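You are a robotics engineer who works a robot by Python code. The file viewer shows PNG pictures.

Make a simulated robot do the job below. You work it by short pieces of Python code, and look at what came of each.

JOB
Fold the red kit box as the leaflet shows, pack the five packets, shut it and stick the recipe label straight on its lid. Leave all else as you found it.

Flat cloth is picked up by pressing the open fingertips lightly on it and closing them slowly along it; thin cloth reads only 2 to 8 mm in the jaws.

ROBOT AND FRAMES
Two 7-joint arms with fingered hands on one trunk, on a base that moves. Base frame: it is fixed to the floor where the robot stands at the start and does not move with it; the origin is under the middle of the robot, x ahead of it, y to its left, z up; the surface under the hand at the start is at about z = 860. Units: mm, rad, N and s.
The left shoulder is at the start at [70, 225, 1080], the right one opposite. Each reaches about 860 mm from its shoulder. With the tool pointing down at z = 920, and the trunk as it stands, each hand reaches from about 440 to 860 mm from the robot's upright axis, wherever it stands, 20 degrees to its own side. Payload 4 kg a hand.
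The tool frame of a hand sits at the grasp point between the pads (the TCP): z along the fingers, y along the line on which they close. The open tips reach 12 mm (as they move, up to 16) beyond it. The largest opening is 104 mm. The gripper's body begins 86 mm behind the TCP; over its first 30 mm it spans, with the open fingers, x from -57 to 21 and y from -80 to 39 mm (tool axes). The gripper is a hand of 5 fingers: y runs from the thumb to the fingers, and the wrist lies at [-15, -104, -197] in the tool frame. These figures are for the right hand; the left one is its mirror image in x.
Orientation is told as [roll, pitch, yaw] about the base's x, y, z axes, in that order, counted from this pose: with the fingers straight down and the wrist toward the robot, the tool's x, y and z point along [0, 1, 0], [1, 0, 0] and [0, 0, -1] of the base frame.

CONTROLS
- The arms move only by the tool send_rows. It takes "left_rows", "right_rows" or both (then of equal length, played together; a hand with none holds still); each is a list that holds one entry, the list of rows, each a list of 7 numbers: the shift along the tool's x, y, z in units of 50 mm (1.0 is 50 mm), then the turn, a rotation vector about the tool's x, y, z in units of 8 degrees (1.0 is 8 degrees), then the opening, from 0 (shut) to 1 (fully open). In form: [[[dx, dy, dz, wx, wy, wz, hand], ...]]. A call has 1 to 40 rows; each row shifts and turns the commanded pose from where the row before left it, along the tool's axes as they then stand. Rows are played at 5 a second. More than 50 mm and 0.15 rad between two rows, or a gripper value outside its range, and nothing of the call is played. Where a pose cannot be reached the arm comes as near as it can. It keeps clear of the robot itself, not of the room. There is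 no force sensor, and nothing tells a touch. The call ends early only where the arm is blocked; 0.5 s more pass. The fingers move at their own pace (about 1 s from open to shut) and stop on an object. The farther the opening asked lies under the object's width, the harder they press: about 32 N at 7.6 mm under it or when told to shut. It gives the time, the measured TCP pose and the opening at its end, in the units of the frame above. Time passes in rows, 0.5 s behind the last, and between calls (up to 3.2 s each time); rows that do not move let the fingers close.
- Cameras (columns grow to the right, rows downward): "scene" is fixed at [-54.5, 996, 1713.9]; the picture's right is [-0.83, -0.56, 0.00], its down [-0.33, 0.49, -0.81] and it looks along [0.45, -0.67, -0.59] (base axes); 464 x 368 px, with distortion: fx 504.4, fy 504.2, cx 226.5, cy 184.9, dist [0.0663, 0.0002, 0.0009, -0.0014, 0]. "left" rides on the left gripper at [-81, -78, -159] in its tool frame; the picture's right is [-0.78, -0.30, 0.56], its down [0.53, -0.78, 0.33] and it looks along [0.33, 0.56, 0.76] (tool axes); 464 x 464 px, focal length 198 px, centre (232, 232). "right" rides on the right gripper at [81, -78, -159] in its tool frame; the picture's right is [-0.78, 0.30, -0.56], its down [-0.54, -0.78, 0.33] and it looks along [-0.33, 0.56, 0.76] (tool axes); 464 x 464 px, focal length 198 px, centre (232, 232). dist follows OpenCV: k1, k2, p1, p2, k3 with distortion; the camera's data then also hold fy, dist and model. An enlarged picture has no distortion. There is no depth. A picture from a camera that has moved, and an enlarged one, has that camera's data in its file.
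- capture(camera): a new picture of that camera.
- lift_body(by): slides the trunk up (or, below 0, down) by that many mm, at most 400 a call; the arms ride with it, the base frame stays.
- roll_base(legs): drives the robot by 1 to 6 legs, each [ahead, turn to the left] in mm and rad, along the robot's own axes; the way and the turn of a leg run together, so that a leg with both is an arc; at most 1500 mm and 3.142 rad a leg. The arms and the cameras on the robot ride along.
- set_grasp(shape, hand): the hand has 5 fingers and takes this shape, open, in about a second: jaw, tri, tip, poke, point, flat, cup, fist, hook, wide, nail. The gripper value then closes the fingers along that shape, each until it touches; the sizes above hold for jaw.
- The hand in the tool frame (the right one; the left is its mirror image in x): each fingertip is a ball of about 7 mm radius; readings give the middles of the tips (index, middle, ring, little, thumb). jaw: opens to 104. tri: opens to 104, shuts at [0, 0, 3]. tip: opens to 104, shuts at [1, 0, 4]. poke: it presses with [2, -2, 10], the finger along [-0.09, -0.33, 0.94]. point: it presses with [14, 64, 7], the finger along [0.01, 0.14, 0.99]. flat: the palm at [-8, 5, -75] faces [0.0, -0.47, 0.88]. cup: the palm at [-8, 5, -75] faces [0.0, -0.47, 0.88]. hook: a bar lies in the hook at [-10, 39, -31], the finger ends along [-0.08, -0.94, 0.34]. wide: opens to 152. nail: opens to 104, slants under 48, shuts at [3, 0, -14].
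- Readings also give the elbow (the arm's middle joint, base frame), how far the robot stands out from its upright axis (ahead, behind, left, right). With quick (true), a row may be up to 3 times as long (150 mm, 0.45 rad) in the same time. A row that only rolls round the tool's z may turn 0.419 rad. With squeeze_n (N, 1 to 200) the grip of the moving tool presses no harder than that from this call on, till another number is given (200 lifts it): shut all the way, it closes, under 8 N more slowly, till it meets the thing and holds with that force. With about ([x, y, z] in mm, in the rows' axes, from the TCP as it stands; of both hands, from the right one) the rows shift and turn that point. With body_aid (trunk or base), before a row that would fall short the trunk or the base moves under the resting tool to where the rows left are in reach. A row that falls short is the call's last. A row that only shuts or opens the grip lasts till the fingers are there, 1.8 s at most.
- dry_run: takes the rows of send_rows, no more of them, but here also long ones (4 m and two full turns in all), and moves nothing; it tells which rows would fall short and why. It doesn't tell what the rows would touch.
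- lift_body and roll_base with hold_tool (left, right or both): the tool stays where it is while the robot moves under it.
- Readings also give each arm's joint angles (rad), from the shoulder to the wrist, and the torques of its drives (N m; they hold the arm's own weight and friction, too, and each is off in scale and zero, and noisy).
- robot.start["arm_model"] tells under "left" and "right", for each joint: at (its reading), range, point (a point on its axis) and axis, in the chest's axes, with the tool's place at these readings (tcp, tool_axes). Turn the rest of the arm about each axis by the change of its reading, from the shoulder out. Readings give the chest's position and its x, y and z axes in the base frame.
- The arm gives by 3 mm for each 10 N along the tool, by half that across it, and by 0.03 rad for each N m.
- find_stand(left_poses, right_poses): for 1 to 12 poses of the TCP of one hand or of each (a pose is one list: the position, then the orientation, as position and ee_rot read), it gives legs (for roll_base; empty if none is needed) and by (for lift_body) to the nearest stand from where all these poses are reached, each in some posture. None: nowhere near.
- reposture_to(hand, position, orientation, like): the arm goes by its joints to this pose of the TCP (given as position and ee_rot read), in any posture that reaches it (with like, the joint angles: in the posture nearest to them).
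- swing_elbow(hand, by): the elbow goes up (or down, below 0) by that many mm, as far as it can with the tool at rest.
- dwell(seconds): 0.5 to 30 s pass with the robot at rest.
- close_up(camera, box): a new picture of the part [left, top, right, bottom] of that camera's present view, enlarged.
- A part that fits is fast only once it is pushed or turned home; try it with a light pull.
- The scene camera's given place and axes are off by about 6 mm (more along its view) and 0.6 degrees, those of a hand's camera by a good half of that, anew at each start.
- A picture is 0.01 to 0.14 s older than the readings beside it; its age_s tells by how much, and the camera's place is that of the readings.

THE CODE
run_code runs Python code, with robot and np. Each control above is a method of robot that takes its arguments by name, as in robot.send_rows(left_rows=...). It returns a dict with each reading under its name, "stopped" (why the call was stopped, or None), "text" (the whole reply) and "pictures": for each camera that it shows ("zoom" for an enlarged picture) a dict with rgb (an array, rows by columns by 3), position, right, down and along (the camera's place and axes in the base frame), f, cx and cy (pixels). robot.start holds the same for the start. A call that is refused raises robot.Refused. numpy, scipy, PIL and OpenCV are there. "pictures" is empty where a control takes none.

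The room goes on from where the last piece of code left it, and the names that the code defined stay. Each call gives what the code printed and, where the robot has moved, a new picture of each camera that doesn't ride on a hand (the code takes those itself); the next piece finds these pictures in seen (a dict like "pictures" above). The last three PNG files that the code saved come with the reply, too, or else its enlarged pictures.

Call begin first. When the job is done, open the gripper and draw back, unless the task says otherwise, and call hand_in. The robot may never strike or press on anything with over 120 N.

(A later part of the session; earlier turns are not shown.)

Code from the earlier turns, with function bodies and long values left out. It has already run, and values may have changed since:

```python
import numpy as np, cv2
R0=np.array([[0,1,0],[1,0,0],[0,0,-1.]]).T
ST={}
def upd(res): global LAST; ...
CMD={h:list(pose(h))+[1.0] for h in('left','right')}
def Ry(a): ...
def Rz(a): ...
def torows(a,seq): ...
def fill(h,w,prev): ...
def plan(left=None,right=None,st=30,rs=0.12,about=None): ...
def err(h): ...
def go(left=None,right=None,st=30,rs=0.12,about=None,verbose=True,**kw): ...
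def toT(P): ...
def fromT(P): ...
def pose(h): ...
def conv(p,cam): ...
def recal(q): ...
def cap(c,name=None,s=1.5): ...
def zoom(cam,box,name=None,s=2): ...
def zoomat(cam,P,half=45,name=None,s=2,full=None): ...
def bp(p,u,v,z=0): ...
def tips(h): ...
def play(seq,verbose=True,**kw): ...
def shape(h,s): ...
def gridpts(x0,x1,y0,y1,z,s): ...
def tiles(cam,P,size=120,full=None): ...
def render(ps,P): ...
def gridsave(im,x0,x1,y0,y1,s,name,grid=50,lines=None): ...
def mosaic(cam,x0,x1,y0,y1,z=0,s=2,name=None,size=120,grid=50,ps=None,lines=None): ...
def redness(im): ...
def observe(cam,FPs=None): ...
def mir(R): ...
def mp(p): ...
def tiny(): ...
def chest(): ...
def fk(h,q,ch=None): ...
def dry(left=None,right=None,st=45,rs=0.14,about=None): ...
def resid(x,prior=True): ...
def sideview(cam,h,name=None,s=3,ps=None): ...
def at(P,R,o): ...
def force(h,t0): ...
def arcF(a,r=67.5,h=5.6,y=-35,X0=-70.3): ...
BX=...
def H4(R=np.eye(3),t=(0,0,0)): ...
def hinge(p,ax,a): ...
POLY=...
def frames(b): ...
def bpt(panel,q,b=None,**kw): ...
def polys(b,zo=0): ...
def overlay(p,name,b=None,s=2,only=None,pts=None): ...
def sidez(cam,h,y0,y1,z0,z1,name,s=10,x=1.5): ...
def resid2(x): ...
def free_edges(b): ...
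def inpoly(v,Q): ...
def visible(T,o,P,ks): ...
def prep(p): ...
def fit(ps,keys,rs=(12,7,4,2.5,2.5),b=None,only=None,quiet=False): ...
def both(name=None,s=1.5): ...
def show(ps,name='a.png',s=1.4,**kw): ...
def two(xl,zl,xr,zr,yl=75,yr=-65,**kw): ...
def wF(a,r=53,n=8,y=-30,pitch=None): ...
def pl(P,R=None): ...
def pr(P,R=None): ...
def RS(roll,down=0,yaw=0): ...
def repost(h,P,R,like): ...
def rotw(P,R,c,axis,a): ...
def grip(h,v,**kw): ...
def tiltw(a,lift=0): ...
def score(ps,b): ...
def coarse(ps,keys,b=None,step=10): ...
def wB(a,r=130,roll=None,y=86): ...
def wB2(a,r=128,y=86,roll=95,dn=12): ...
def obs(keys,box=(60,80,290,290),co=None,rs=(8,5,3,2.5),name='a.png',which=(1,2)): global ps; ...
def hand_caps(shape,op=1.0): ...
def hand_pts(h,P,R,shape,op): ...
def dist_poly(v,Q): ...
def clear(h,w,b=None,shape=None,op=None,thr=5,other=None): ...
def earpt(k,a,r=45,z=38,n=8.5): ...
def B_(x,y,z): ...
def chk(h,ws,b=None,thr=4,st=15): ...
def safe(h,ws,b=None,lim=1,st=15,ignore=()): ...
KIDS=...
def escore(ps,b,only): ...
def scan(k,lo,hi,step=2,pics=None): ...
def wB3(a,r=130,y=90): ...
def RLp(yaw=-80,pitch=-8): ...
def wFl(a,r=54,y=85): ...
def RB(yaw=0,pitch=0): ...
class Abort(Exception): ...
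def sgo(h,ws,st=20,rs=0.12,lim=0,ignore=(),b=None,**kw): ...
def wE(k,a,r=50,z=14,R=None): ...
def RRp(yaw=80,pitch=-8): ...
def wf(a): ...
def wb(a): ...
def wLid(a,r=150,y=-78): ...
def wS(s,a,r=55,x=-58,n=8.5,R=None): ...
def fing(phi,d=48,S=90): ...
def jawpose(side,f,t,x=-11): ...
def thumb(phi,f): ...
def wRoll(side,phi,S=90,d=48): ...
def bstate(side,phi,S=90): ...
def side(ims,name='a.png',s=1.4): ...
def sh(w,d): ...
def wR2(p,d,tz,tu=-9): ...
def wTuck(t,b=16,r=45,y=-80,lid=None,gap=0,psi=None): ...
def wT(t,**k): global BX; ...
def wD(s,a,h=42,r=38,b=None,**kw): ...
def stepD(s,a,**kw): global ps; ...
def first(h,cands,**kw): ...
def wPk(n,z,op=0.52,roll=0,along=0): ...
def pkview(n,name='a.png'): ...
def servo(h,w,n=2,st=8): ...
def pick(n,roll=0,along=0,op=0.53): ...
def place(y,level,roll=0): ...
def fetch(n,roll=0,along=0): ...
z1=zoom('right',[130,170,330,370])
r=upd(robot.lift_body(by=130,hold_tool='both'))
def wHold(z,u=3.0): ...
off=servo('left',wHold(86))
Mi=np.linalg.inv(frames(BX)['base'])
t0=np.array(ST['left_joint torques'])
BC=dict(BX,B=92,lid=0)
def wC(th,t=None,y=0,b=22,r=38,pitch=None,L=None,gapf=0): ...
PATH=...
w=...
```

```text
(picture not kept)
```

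```python
import inspect
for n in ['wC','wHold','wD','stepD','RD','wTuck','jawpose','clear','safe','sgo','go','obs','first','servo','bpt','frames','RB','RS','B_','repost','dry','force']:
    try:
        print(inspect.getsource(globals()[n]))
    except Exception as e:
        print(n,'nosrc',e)
print(PATH)
print(BX)
print(pose('left'),pose('right'))
```

```text
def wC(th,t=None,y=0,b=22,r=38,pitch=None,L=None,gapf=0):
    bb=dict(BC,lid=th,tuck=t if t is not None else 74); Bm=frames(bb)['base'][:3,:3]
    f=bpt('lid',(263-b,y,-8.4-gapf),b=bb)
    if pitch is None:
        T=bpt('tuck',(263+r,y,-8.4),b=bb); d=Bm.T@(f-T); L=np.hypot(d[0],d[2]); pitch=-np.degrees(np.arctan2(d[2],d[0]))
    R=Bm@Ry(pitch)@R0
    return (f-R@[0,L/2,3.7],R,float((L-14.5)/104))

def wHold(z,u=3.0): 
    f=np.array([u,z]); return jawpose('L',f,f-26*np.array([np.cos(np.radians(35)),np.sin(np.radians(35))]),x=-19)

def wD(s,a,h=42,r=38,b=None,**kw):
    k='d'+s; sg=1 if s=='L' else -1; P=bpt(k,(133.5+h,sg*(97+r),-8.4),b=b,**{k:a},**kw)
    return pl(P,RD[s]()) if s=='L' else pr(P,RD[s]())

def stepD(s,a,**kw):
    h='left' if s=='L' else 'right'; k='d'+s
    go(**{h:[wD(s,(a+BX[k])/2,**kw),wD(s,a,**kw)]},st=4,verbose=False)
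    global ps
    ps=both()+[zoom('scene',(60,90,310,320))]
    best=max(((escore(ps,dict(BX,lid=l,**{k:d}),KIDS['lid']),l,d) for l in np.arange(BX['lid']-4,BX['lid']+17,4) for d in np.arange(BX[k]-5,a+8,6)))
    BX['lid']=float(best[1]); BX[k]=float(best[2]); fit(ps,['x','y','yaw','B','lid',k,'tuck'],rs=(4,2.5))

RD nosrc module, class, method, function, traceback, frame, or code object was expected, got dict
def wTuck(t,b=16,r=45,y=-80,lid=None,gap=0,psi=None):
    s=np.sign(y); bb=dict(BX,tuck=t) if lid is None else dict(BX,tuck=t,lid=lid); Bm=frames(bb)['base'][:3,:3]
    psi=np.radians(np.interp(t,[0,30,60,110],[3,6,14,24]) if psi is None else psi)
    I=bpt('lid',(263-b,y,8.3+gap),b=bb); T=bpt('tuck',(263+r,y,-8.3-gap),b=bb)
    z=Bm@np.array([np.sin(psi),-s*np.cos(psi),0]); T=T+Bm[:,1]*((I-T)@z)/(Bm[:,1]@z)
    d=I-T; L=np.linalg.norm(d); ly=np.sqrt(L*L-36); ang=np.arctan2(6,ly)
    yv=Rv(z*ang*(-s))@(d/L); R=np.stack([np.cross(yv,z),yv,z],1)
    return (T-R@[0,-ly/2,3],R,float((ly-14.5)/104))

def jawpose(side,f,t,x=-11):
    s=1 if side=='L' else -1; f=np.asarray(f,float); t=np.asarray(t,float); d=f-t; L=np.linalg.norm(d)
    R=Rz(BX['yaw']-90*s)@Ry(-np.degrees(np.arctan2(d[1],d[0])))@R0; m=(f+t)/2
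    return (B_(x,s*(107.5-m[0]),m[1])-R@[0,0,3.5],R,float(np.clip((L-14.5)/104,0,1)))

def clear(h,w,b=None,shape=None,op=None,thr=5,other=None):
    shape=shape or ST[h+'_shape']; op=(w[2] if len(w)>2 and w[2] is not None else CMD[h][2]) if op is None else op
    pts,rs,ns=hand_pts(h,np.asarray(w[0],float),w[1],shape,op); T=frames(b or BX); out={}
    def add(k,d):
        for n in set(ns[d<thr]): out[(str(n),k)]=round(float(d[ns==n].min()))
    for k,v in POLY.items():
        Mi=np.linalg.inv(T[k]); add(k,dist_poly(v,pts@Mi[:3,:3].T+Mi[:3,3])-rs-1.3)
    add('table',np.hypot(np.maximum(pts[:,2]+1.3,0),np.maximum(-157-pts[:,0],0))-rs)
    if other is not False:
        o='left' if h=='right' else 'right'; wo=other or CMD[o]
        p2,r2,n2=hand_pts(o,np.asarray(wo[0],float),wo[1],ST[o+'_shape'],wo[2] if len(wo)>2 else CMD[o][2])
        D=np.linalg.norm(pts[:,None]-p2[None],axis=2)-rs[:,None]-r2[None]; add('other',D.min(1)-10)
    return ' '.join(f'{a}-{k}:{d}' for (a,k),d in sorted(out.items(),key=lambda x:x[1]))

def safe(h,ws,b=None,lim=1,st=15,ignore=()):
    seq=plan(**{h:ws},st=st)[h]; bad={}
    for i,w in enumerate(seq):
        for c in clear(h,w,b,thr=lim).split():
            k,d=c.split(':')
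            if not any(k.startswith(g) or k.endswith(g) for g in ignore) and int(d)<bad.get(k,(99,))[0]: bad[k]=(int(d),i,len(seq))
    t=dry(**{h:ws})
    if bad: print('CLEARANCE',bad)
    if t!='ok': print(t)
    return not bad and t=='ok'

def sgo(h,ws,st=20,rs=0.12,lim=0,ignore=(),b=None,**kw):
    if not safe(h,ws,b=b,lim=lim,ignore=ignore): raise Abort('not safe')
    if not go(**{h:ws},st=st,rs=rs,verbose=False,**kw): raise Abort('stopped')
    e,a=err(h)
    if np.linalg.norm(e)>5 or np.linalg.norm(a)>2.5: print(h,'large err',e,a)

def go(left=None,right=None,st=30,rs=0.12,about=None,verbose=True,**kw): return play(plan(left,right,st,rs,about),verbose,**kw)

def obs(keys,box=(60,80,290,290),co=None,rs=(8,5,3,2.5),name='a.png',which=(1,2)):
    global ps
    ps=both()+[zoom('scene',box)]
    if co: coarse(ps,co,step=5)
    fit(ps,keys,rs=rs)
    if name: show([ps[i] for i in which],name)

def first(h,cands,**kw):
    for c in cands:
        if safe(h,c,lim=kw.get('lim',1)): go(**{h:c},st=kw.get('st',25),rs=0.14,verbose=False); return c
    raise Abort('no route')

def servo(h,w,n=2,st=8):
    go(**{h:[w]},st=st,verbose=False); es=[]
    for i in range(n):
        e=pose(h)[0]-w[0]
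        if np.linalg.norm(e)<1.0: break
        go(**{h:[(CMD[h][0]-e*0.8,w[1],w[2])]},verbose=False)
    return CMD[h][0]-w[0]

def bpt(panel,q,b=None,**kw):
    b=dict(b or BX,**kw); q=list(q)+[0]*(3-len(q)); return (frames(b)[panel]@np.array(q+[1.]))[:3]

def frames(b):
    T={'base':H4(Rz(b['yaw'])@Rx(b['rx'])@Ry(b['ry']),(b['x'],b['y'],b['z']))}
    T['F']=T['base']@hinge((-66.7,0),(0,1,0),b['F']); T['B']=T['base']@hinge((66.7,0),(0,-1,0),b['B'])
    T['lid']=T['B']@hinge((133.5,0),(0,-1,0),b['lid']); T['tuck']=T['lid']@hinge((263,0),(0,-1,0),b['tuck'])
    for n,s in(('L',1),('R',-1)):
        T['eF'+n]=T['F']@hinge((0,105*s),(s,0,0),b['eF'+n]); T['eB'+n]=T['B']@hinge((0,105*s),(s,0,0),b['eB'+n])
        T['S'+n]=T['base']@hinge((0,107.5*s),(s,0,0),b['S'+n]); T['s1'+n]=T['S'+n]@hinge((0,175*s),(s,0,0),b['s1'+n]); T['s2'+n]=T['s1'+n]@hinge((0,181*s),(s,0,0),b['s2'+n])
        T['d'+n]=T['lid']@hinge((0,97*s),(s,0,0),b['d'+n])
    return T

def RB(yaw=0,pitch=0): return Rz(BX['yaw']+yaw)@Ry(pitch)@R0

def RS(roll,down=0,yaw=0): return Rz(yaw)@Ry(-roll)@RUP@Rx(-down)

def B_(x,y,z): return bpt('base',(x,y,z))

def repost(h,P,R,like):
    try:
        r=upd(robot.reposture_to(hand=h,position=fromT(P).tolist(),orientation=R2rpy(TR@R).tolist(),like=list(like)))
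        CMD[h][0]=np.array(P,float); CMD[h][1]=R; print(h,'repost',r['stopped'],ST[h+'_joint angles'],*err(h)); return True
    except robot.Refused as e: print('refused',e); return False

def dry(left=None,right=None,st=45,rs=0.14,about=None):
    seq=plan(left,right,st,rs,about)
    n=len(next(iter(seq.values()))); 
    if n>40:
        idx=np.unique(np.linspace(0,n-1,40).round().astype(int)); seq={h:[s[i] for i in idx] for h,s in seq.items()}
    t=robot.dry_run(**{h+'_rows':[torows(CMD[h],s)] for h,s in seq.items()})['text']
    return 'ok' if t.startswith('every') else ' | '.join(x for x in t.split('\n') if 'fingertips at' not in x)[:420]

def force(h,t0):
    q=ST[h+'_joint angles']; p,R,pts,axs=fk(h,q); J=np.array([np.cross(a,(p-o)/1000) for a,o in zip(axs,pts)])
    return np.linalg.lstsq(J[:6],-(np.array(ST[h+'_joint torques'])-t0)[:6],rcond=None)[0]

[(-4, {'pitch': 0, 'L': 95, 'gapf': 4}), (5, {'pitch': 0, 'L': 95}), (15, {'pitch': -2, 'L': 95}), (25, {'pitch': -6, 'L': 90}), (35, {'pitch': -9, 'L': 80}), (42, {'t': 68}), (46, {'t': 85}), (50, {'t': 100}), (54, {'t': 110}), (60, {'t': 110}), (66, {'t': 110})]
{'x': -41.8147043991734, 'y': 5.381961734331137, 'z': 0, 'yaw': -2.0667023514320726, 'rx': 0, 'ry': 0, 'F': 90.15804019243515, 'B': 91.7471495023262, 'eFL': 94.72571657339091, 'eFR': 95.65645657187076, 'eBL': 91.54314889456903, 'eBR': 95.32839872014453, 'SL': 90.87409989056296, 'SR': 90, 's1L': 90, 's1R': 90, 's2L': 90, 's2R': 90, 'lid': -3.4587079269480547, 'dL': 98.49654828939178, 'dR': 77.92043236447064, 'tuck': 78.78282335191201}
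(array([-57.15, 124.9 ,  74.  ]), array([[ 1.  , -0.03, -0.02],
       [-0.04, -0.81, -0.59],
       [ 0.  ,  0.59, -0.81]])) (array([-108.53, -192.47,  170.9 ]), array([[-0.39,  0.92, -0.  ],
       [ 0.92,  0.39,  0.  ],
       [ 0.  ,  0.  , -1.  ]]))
at 1002 s; pictures: none, as the robot has not moved
```

```python
ps=both()+[zoom('scene',(60,60,310,320))]
show(ps,'a.png')
side([cap('scene')],'b.png')
```

```text
at 1002 s; pictures: a.png, b.png
```

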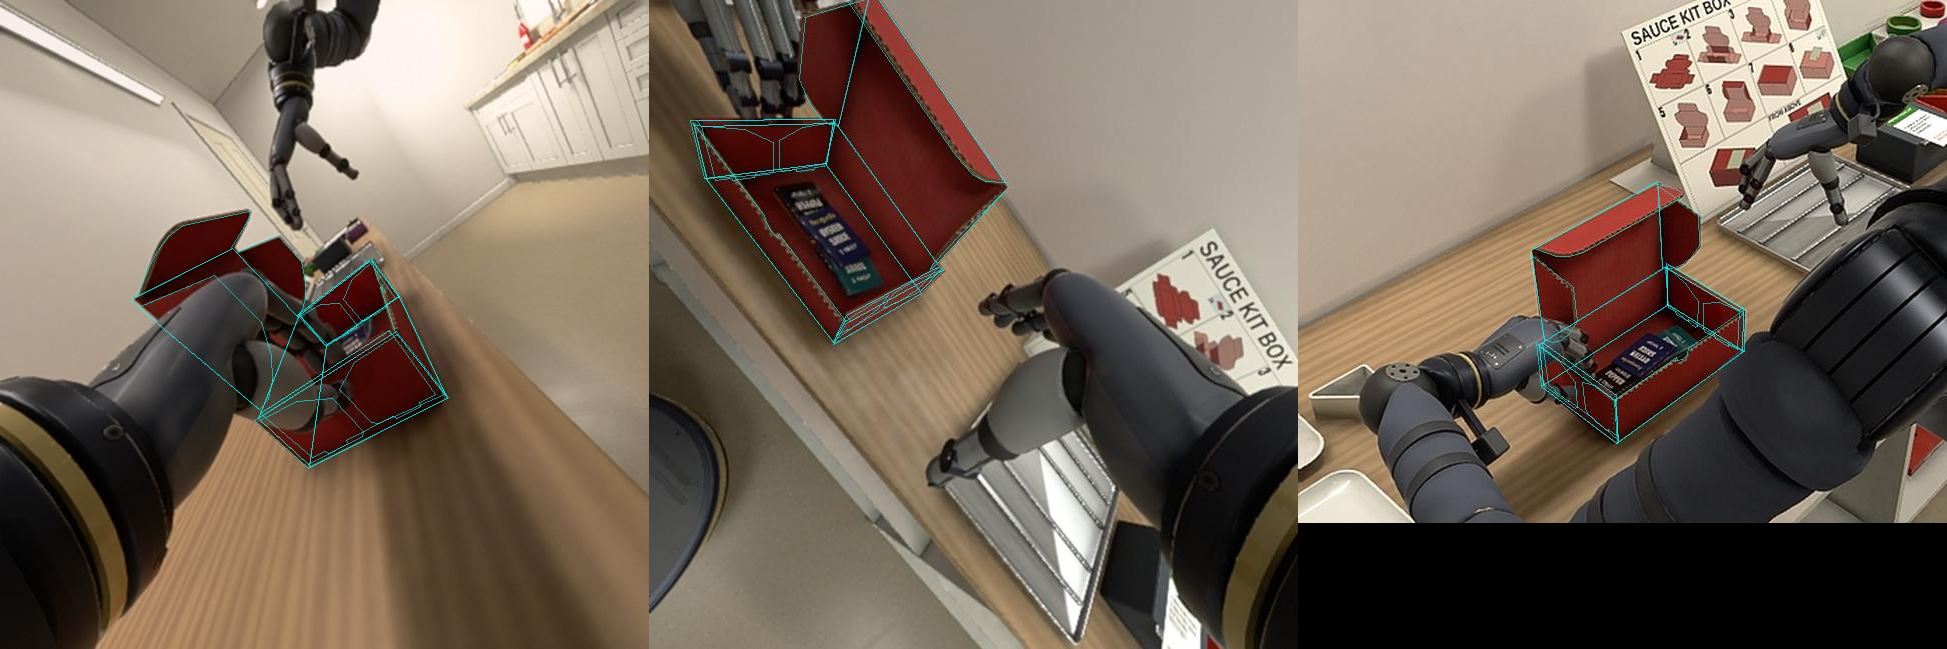

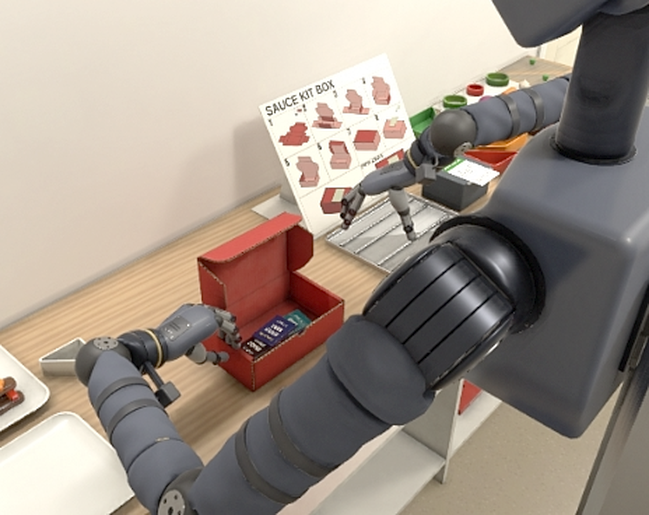

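```python
print(np.round(POLY['dR']),np.round(POLY['tuck']))
fit(ps,['x','y','yaw','B','lid','tuck','dL','dR'],rs=(4,2.5))
print({k:round(v,1) for k,v in BX.items()})
BC=dict(BX,B=92,lid=0)
W=[wC(th,**k) for th,k in PATH]
for (th,k),w in zip(PATH,W): print(th,np.round(w[0]),round(w[2],2),np.round(w[1][:,2],2))
w0=W[0]
app=[(B_(-40,-170,270),RB(20),1.0),(np.array([w0[0][0],w0[0][1],270]),w0[1],w0[2]),w0]
print(safe('right',app))
print(dry(right=app+W[1:]))
```

```text
[[ 136.  -97.]
 [ 138. -110.]
 [ 148. -125.]
 [ 165. -140.]
 [ 189. -154.]
 [ 236. -154.]
 [ 256.  -97.]] [[263. -92.]
 [303. -92.]
 [317. -86.]
 [324. -72.]
 [324.  72.]
 [317.  86.]
 [303.  92.]
 [263.  92.]]
{'x': -41.6, 'y': 5.1, 'yaw': -2.1, 'B': 90.7, 'lid': -1.5, 'tuck': 77.2, 'dL': 97.1, 'dR': 78.2} n 1048 med 0.69
{'x': -41.6, 'y': 5.1, 'z': 0, 'yaw': -2.1, 'rx': 0, 'ry': 0, 'F': 90.2, 'B': 90.7, 'eFL': 94.7, 'eFR': 95.7, 'eBL': 91.5, 'eBR': 95.3, 'SL': 90.9, 'SR': 90, 's1L': 90, 's1R': 90, 's2L': 90, 's2R': 90, 'lid': -1.5, 'dL': 97.1, 'dR': 78.2, 'tuck': 77.2}
-4 [ -9.   4. 177.] 0.77 [ 0.  0. -1.]
5 [-30.   5. 178.] 0.77 [ 0.  0. -1.]
15 [-48.   5. 174.] 0.77 [ 0.03 -0.   -1.  ]
25 [-64.   6. 165.] 0.73 [ 0.1  -0.   -0.99]
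35 [-75.   6. 155.] 0.63 [ 0.16 -0.01 -0.99]
42 [-75.   6. 155.] 0.44 [-0.06  0.   -1.  ]
46 [-80.   7. 143.] 0.41 [ 0.2  -0.01 -0.98]
50 [-82.   7. 132.] 0.37 [ 0.43 -0.02 -0.9 ]
54 [-84.   7. 122.] 0.34 [ 0.59 -0.02 -0.81]
60 [-89.   7. 111.] 0.34 [ 0.67 -0.02 -0.74]
66 [-93.   7.  99.] 0.34 [ 0.75 -0.03 -0.67]
True
ok
at 1002 s; pictures: scene
```

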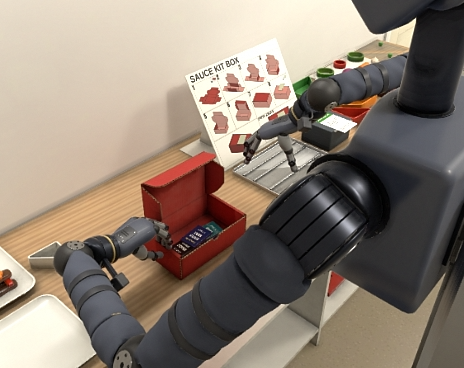

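```python
sgo('right',app,st=25,squeeze_n=28)
t0r=np.array(ST['right_joint torques'])
go(right=W[1:3],st=6,verbose=False)
print(err('right'),np.round(force('right',t0r),1))
BX['lid']=15
obs(['x','y','yaw','B','lid','tuck','dL','dR'],box=(60,90,310,320),which=(0,1,2))
```

```text
(array([ 0.91, -1.53,  0.54]), array([-0.18, -0.23,  0.5 ])) [1.8 0.2 0.6]
{'x': -42.2, 'y': 5.5, 'yaw': -2.4, 'B': 91.6, 'lid': 14.4, 'tuck': 77.0, 'dL': 94.3, 'dR': 80.8} n 918 med 0.66
at 1009 s; pictures: scene, a.png
```

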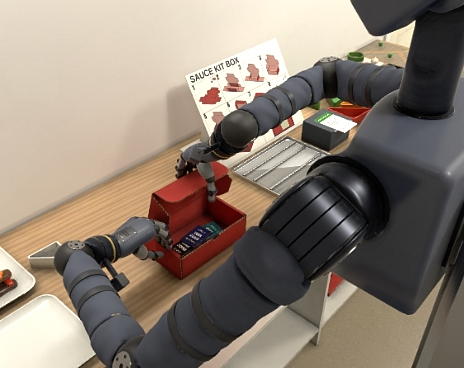

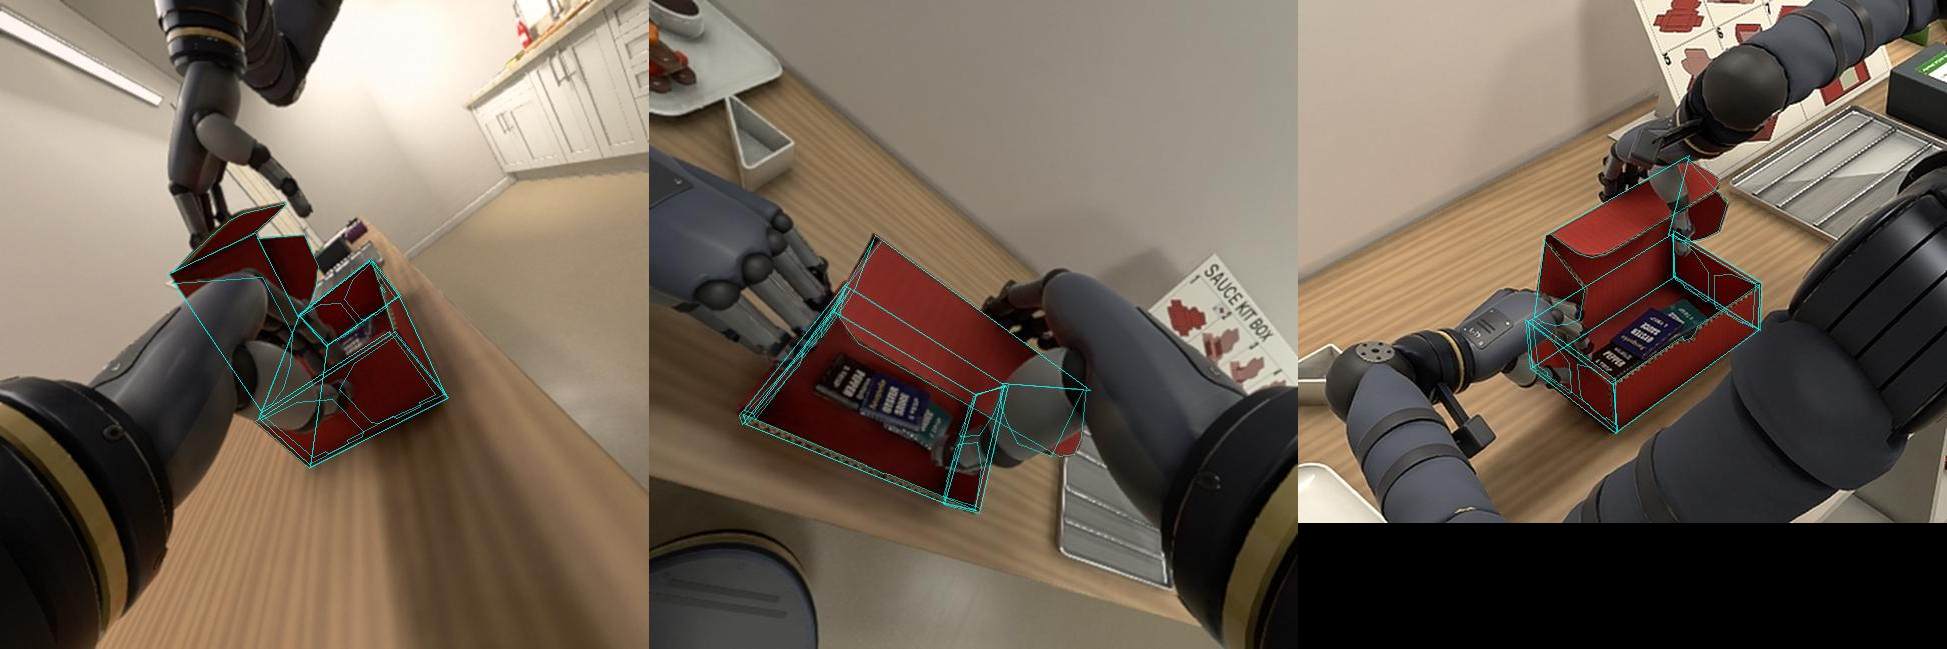

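```python
for th,k in [(20,dict(pitch=-4,L=93)),(25,dict(pitch=-6,L=90)),(30,dict(pitch=-8,L=85)),(35,dict(pitch=-9,L=80))]:
    go(right=[wC(th,**k)],st=5,verbose=False)
    f=force('right',t0r); print(th,err('right')[0],np.round(f,1))
    BX['lid']=th
    if np.linalg.norm(f)>9: break
obs(['x','y','yaw','B','lid','tuck','dL','dR'],box=(110,130,270,290),which=(0,1,2))
```

```text
20 [ 0.83 -0.81  1.37] [ 1.9 -1.6  2. ]
25 [ 0.71 -2.68  1.67] [ 3.4 -1.1  4.8]
30 [ 1.4  -2.6   2.58] [ 3.9 -2.5  6.6]
35 [ 2.91 -2.24  3.84] [ 6.2 -1.8  7.6]
{'x': -45.1, 'y': 6.1, 'yaw': -3.2, 'B': 99.9, 'lid': 22.7, 'tuck': 89.9, 'dL': 88.3, 'dR': 79.4} n 573 med 0.92
at 1013 s; pictures: scene, a.png
```

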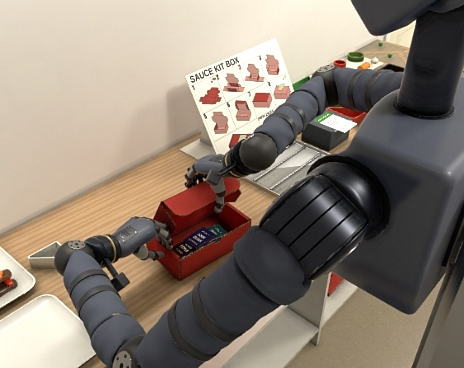

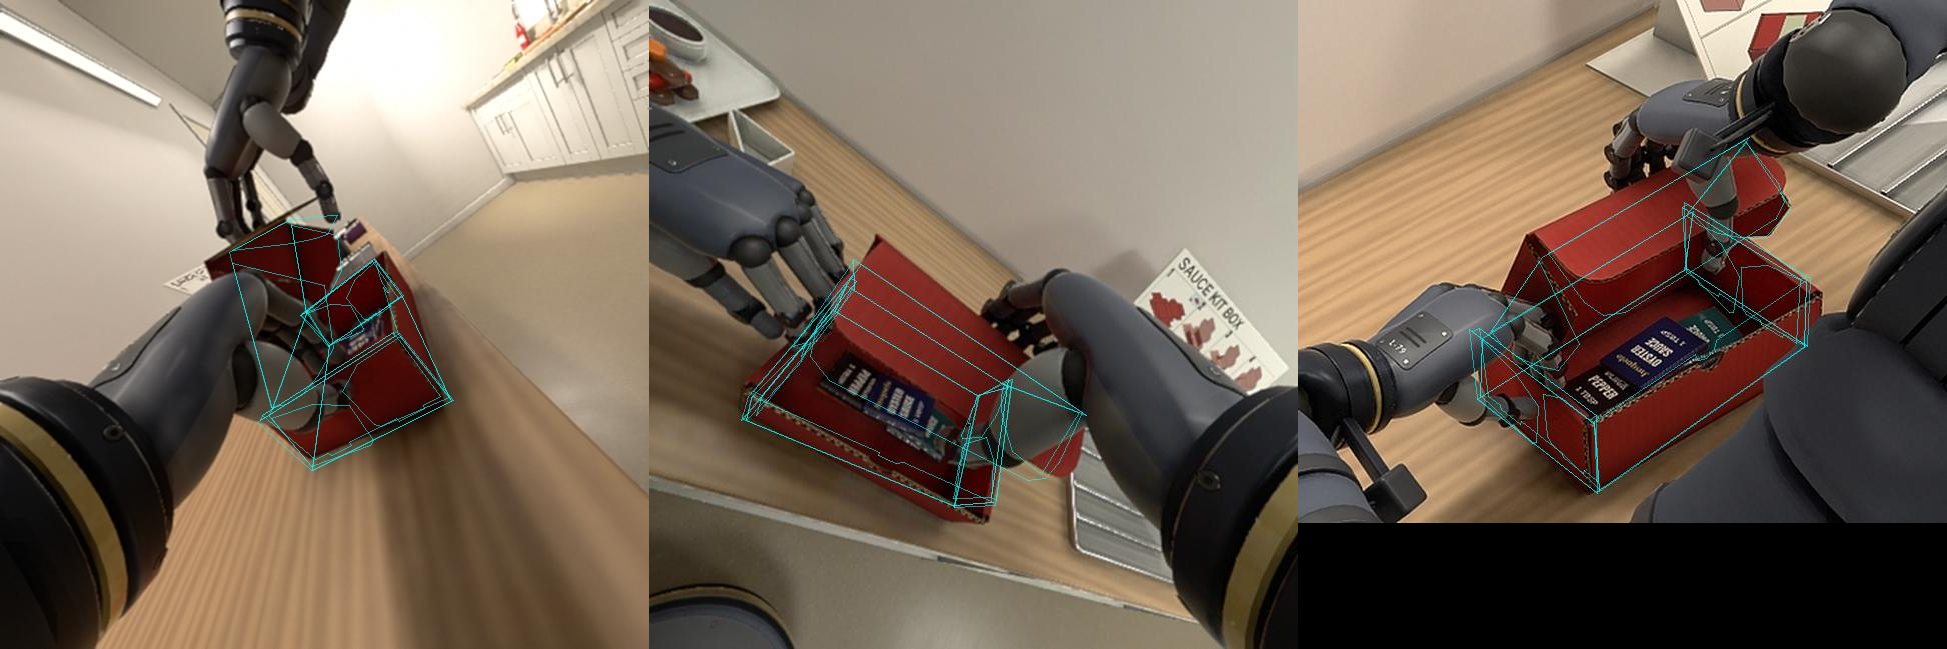

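```python
print(KIDS)
BX.update(B=92,lid=22,tuck=77,dL=94,dR=80)
best=max(((escore(ps,dict(BX,x=x,y=y,yaw=w,lid=l),list(POLY)),x,y,w,l) for w in np.arange(-13,-1,2.) for x in np.arange(-64,-40,4.) for y in (3,7,11) for l in (18,23,28)))
print(best)
BX.update(x=best[1],y=best[2],yaw=best[3],lid=best[4])
fit(ps,['x','y','yaw','B','lid','tuck','dL','dR'],rs=(6,4,2.5))
show(ps,'a.png')
```

```text
{'F': ['F', 'eFL', 'eFR'], 'B': ['B', 'eBL', 'eBR', 'lid', 'dL', 'dR', 'tuck'], 'lid': ['lid', 'dL', 'dR', 'tuck'], 'SL': ['SL', 's1L', 's2L'], 'SR': ['SR', 's1R', 's2R'], 's1L': ['s1L', 's2L'], 's1R': ['s1R', 's2R']}
(np.float32(195.159), np.float64(-56.0), 7, np.float64(-7.0), 23)
{'x': -52.0, 'y': 5.4, 'yaw': -7.4, 'B': 91.1, 'lid': 27.1, 'tuck': 74.7, 'dL': 99.4, 'dR': 84.9} n 822 med 0.72
at 1013 s; pictures: a.png
```

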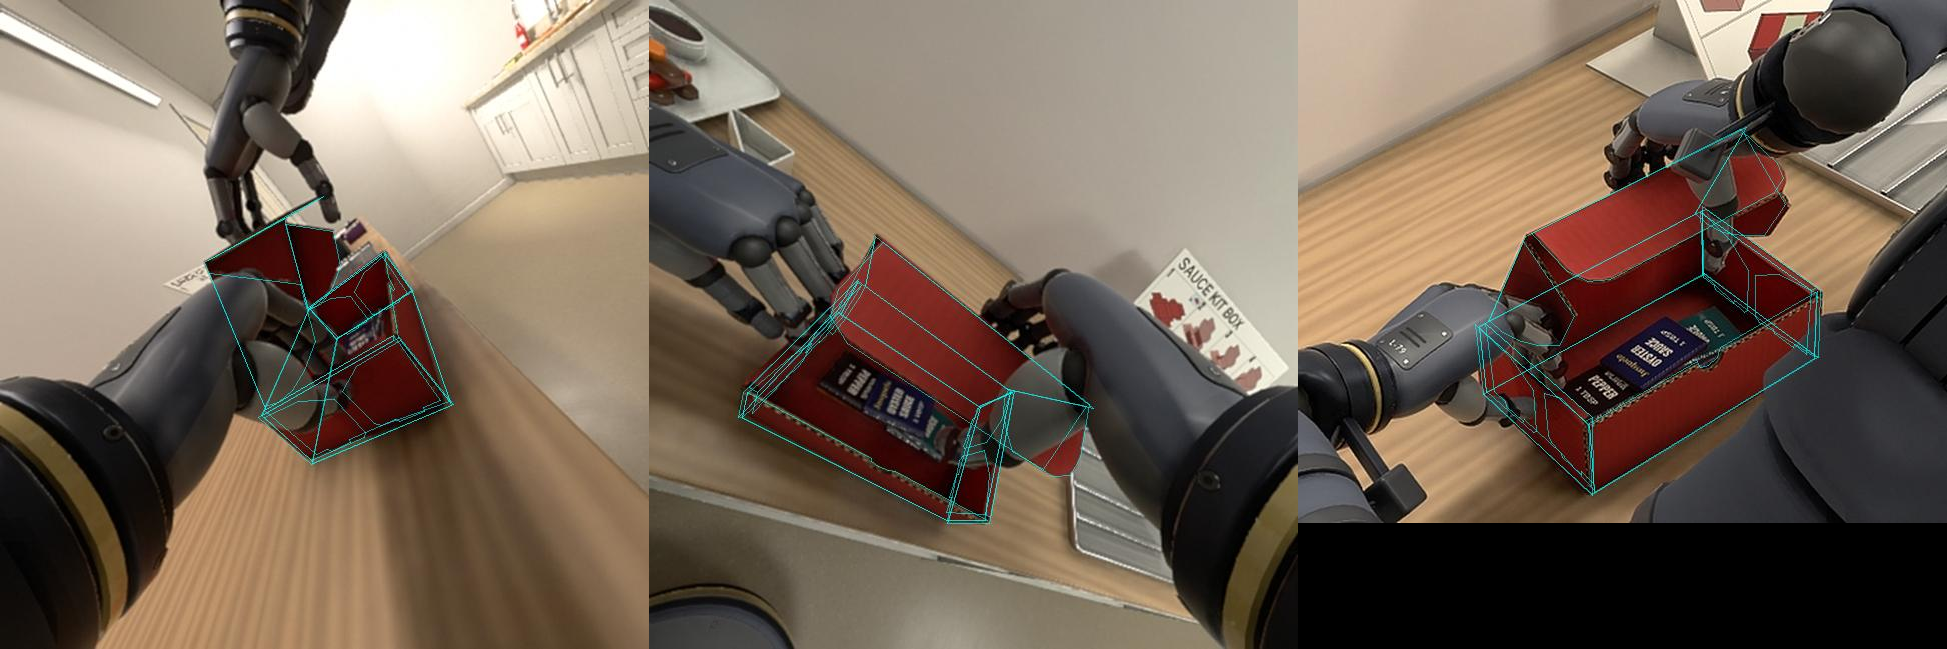

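```python
P=B_(45,-100,70)
z1=zoomat('scene',P,22); z2=zoomat('left',P,40); z3=zoomat('right',P,50)
side([z1,z2,z3],'a.png')
P=B_(35,100,70)
z1=zoomat('scene',P,25); z2=zoomat('left',P,60); z3=zoomat('right',P,50)
side([z1,z2,z3],'b.png')
```

```text
at 1013 s; pictures: a.png, b.png
```

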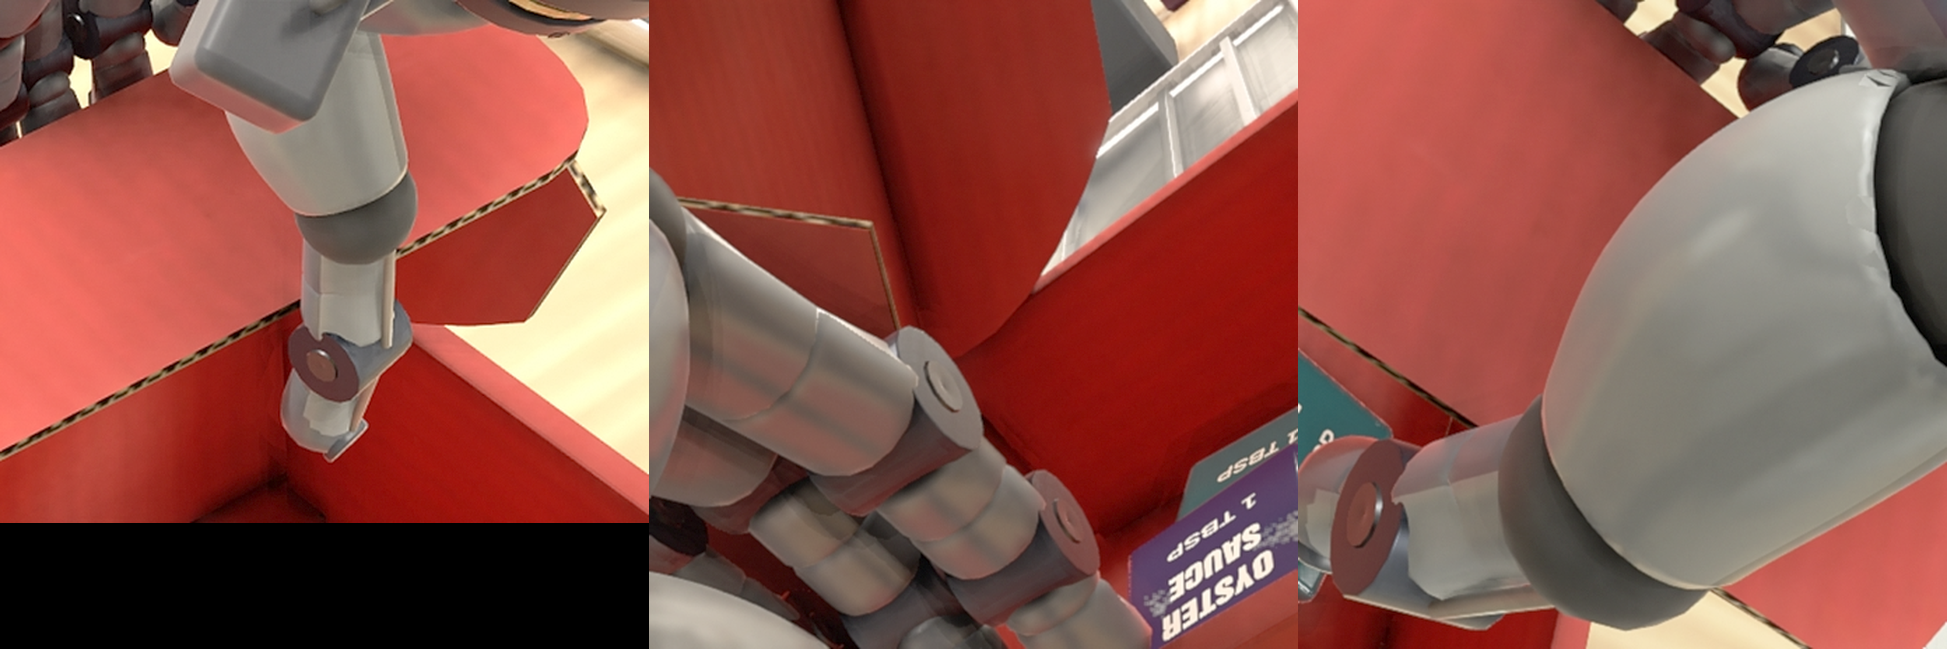

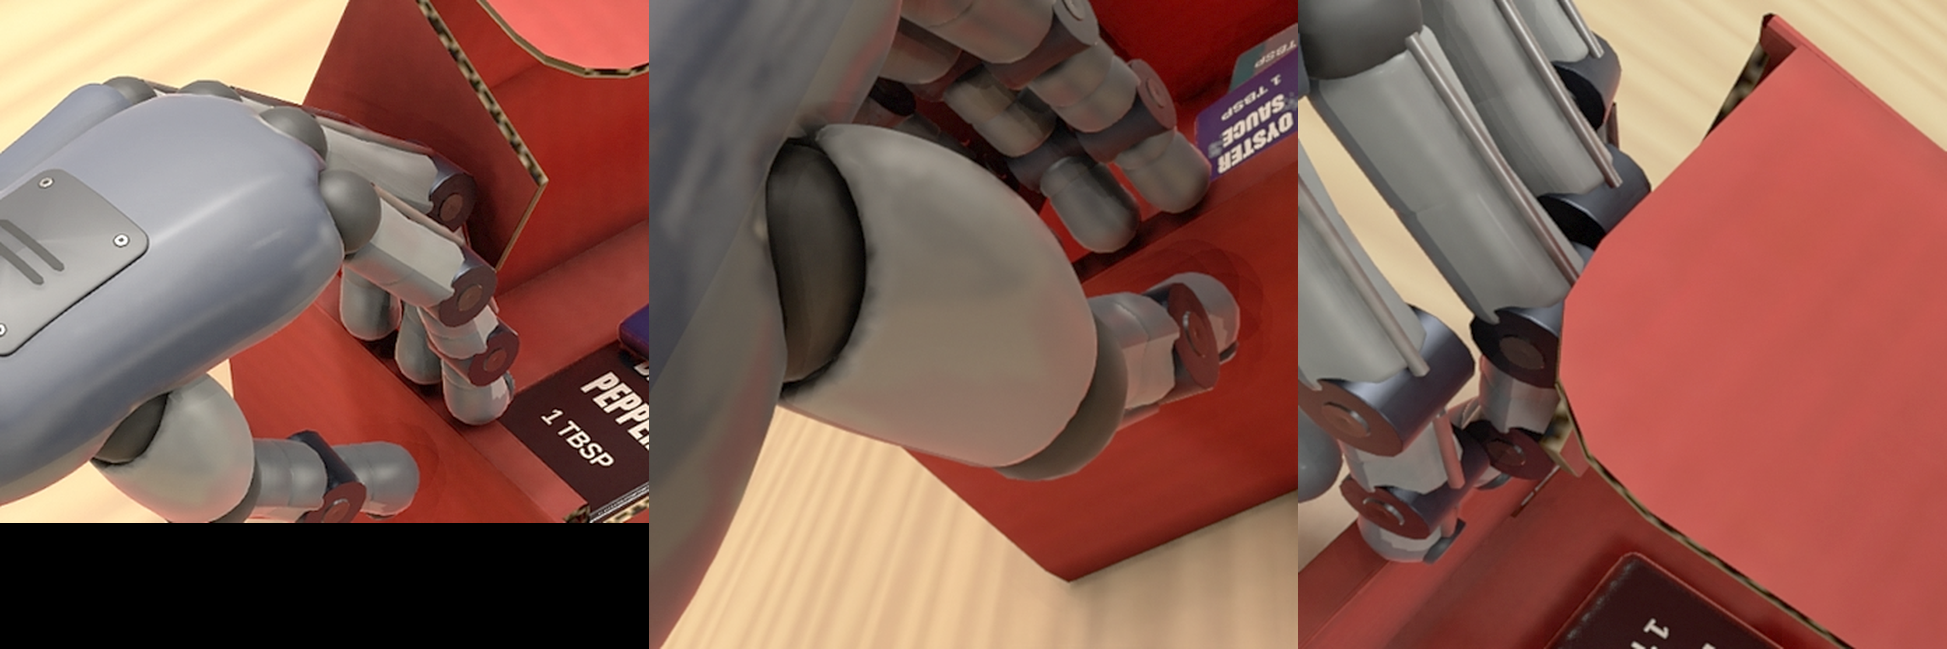

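```python
def inpanel(h,k,b=None):
    Mi=np.linalg.inv(frames(b or BX)[k]); t=np.array(tips(h)); return np.round(t@Mi[:3,:3].T+Mi[:3,3],1)
print(inpanel('right','lid')); print(inpanel('left','base'))
BC=dict(BX,B=92,lid=0)
for th,k in [(30,dict(pitch=-8,L=85,b=25)),(33,dict(pitch=-8,L=83,b=26)),(37,dict(pitch=-9,L=80,b=27))]:
    w=wC(th,**k); print(np.round(w[0]-CMD['right'][0],1))
```

```text
[[238.    6.5  -7. ]
 [237.9 -10.6  -7.4]
 [240.7 -28.4  -8.2]
 [251.  -42.  -14.8]
 [266.   -8.   74. ]]
[[-27.4 102.6  76.7]
 [-10.3 104.6  76.6]
 [  5.5 106.6  79.5]
 [ 21.3 114.1  91.6]
 [-22.6 125.5  61.3]]
[-3.   2.4  2.5]
[-6.2  2.9 -0.8]
[-10.1   3.4  -6. ]
at 1013 s; pictures: none, as the robot has not moved
```

```python
for th,k in [(33,dict(pitch=-8,L=83,b=28)),(36,dict(pitch=-9,L=81,b=29))]:
    go(right=[wC(th,**k)],st=4,verbose=False)
    f=force('right',t0r); print(th,err('right')[0],np.round(f,1))
    if np.linalg.norm(f)>16: break
def refit(lid,name='a.png',keys=('x','y','yaw','B','lid','tuck','dL','dR'),box=(110,130,270,290),tuck=None,which=(0,1,2)):
    global ps
    ps=both()+[zoom('scene',box)]
    body=[k for k in POLY if k not in KIDS['lid']]
    BX['lid']=lid
    if tuck is not None: BX['tuck']=tuck
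    best=max(((escore(ps,dict(BX,x=BX['x']+dx,y=BX['y']+dy,yaw=BX['yaw']+dw),body),dx,dy,dw) for dw in (-6,-4,-2,0,2,4) for dx in (-12,-8,-4,0,4,8) for dy in (-4,0,4)))
    BX['x']+=best[1]; BX['y']+=best[2]; BX['yaw']+=best[3]
    best2=max(((escore(ps,dict(BX,lid=l,tuck=t),KIDS['lid']),l,t) for l in np.arange(lid-9,lid+7,3.) for t in np.arange(BX['tuck']-12,BX['tuck']+13,6.)))
    BX['lid']=float(best2[1]); BX['tuck']=float(best2[2]); print(best,best2)
    fit(ps,list(keys),rs=(5,3,2.5))
    if name: show([ps[i] for i in which],name)
refit(33)
```

```text
33 [ 2.11 -1.4   6.79] [ 6.4 -4.2 11.2]
36 [ 3.91 -2.82  7.66] [ 9.1 -4.  15.3]
(np.float32(130.25061), -4, 0, -2) (np.float32(71.78536), np.float64(27.0), np.float64(74.73483030684824))
{'x': -55.9, 'y': 5.4, 'yaw': -9.5, 'B': 90.1, 'lid': 29.2, 'tuck': 74.0, 'dL': 100.9, 'dR': 84.2} n 844 med 0.72
at 1015 s; pictures: scene, a.png
```

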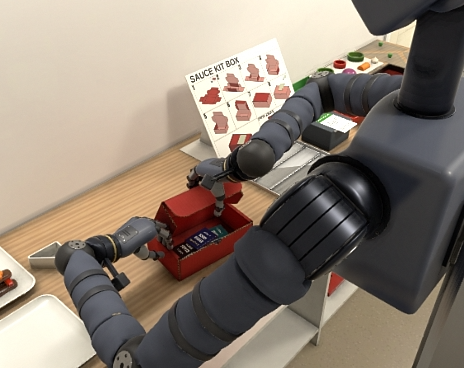

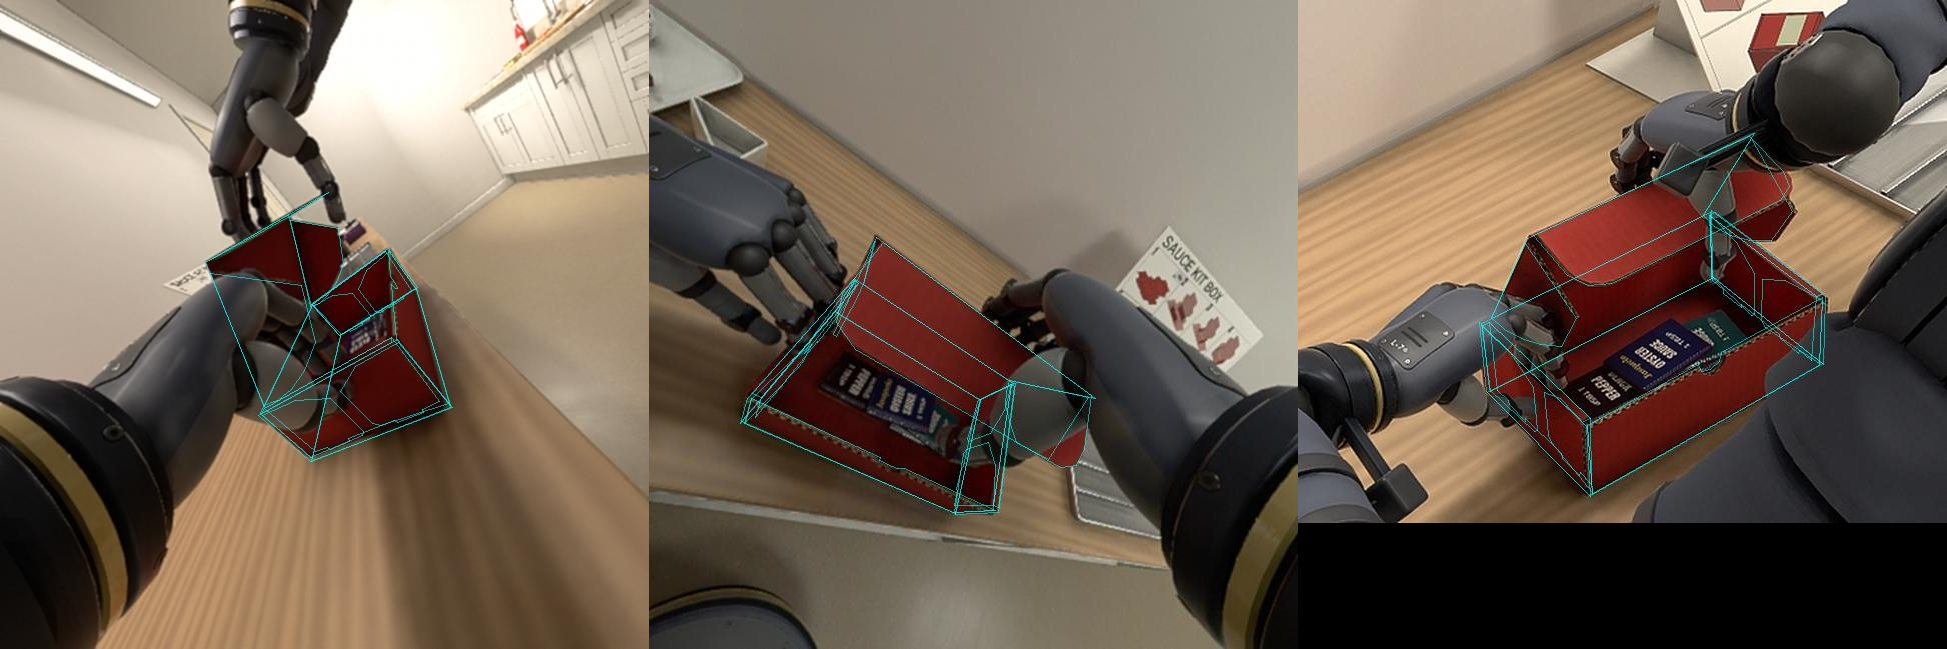

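```python
print('left force',np.round(force('left',t0),1),err('left'))
print(clear('left',(pose('left')[0],pose('left')[1],CMD['left'][2])))
P=B_(40,-100,70)
z1=zoomat('left',P,22); z2=zoomat('scene',B_(20,100,100),20); z3=zoomat('left',B_(40,100,75),50)
side([z1,z2,z3],'a.png')
BC=dict(BX,B=91,lid=0)
go(right=[wC(27,pitch=-8,L=85,b=26)],st=4,verbose=False)
print(err('right')[0],np.round(force('right',t0r),1),'left force',np.round(force('left',t0),1))
```

```text
left force [-3.9 -2.  13.4] (array([-0.03, -2.43,  7.73]), array([-0.66, -0.53, -0.36]))
mid-SL:2 idx-s1L:2 mid-s1L:2 idx-s2L:2 mid-s2L:2 idx-SL:3
[-0.56 -2.82  1.43] [ 2.4 -0.9  2.6] left force [-4.6 -0.4 13.5]
at 1016 s; pictures: scene, a.png
```

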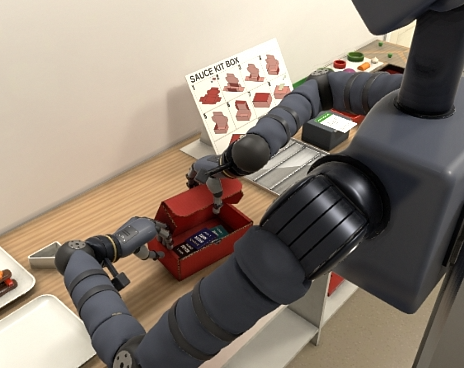

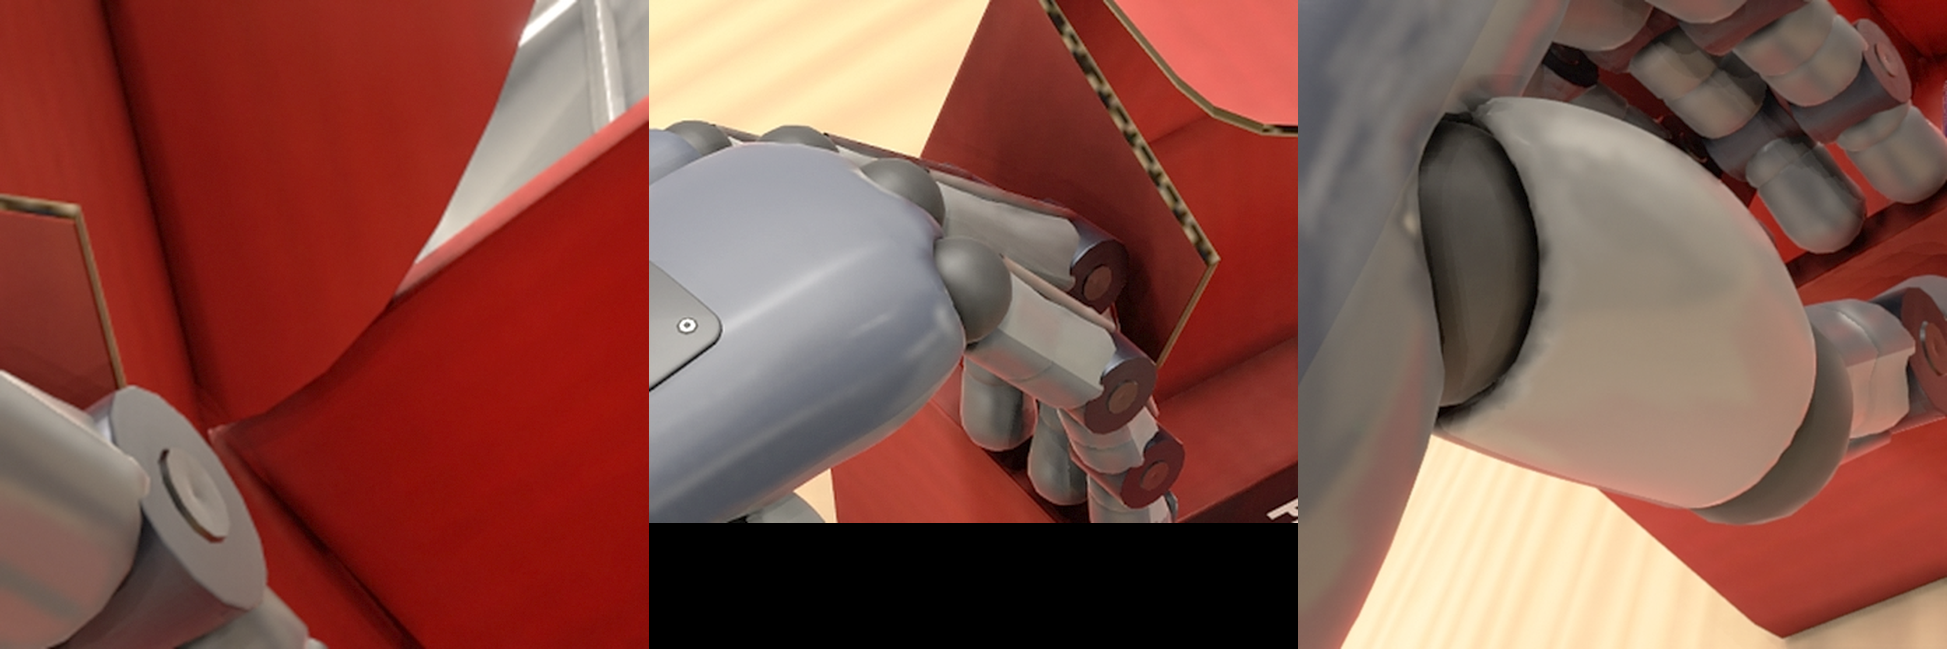

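```python
ws=[wC(20,pitch=-4,L=93,b=24),wC(10,pitch=0,L=95,b=22),wC(0,pitch=0,L=95,b=22),wC(-6,pitch=0,L=95,b=22)]
go(right=ws,st=8,verbose=False)
t0r=np.array(ST['right_joint torques'])
BX['dR']=80
refit(5)
```

```text
(np.float32(160.841), 0, 0, 0) (np.float32(94.63884), np.float64(5.0), np.float64(79.97281554410227))
{'x': -56.2, 'y': 4.9, 'yaw': -10.0, 'B': 90.0, 'lid': 5.4, 'tuck': 80.9, 'dL': 95.8, 'dR': 78.2} n 953 med 0.74
at 1018 s; pictures: scene, a.png
```

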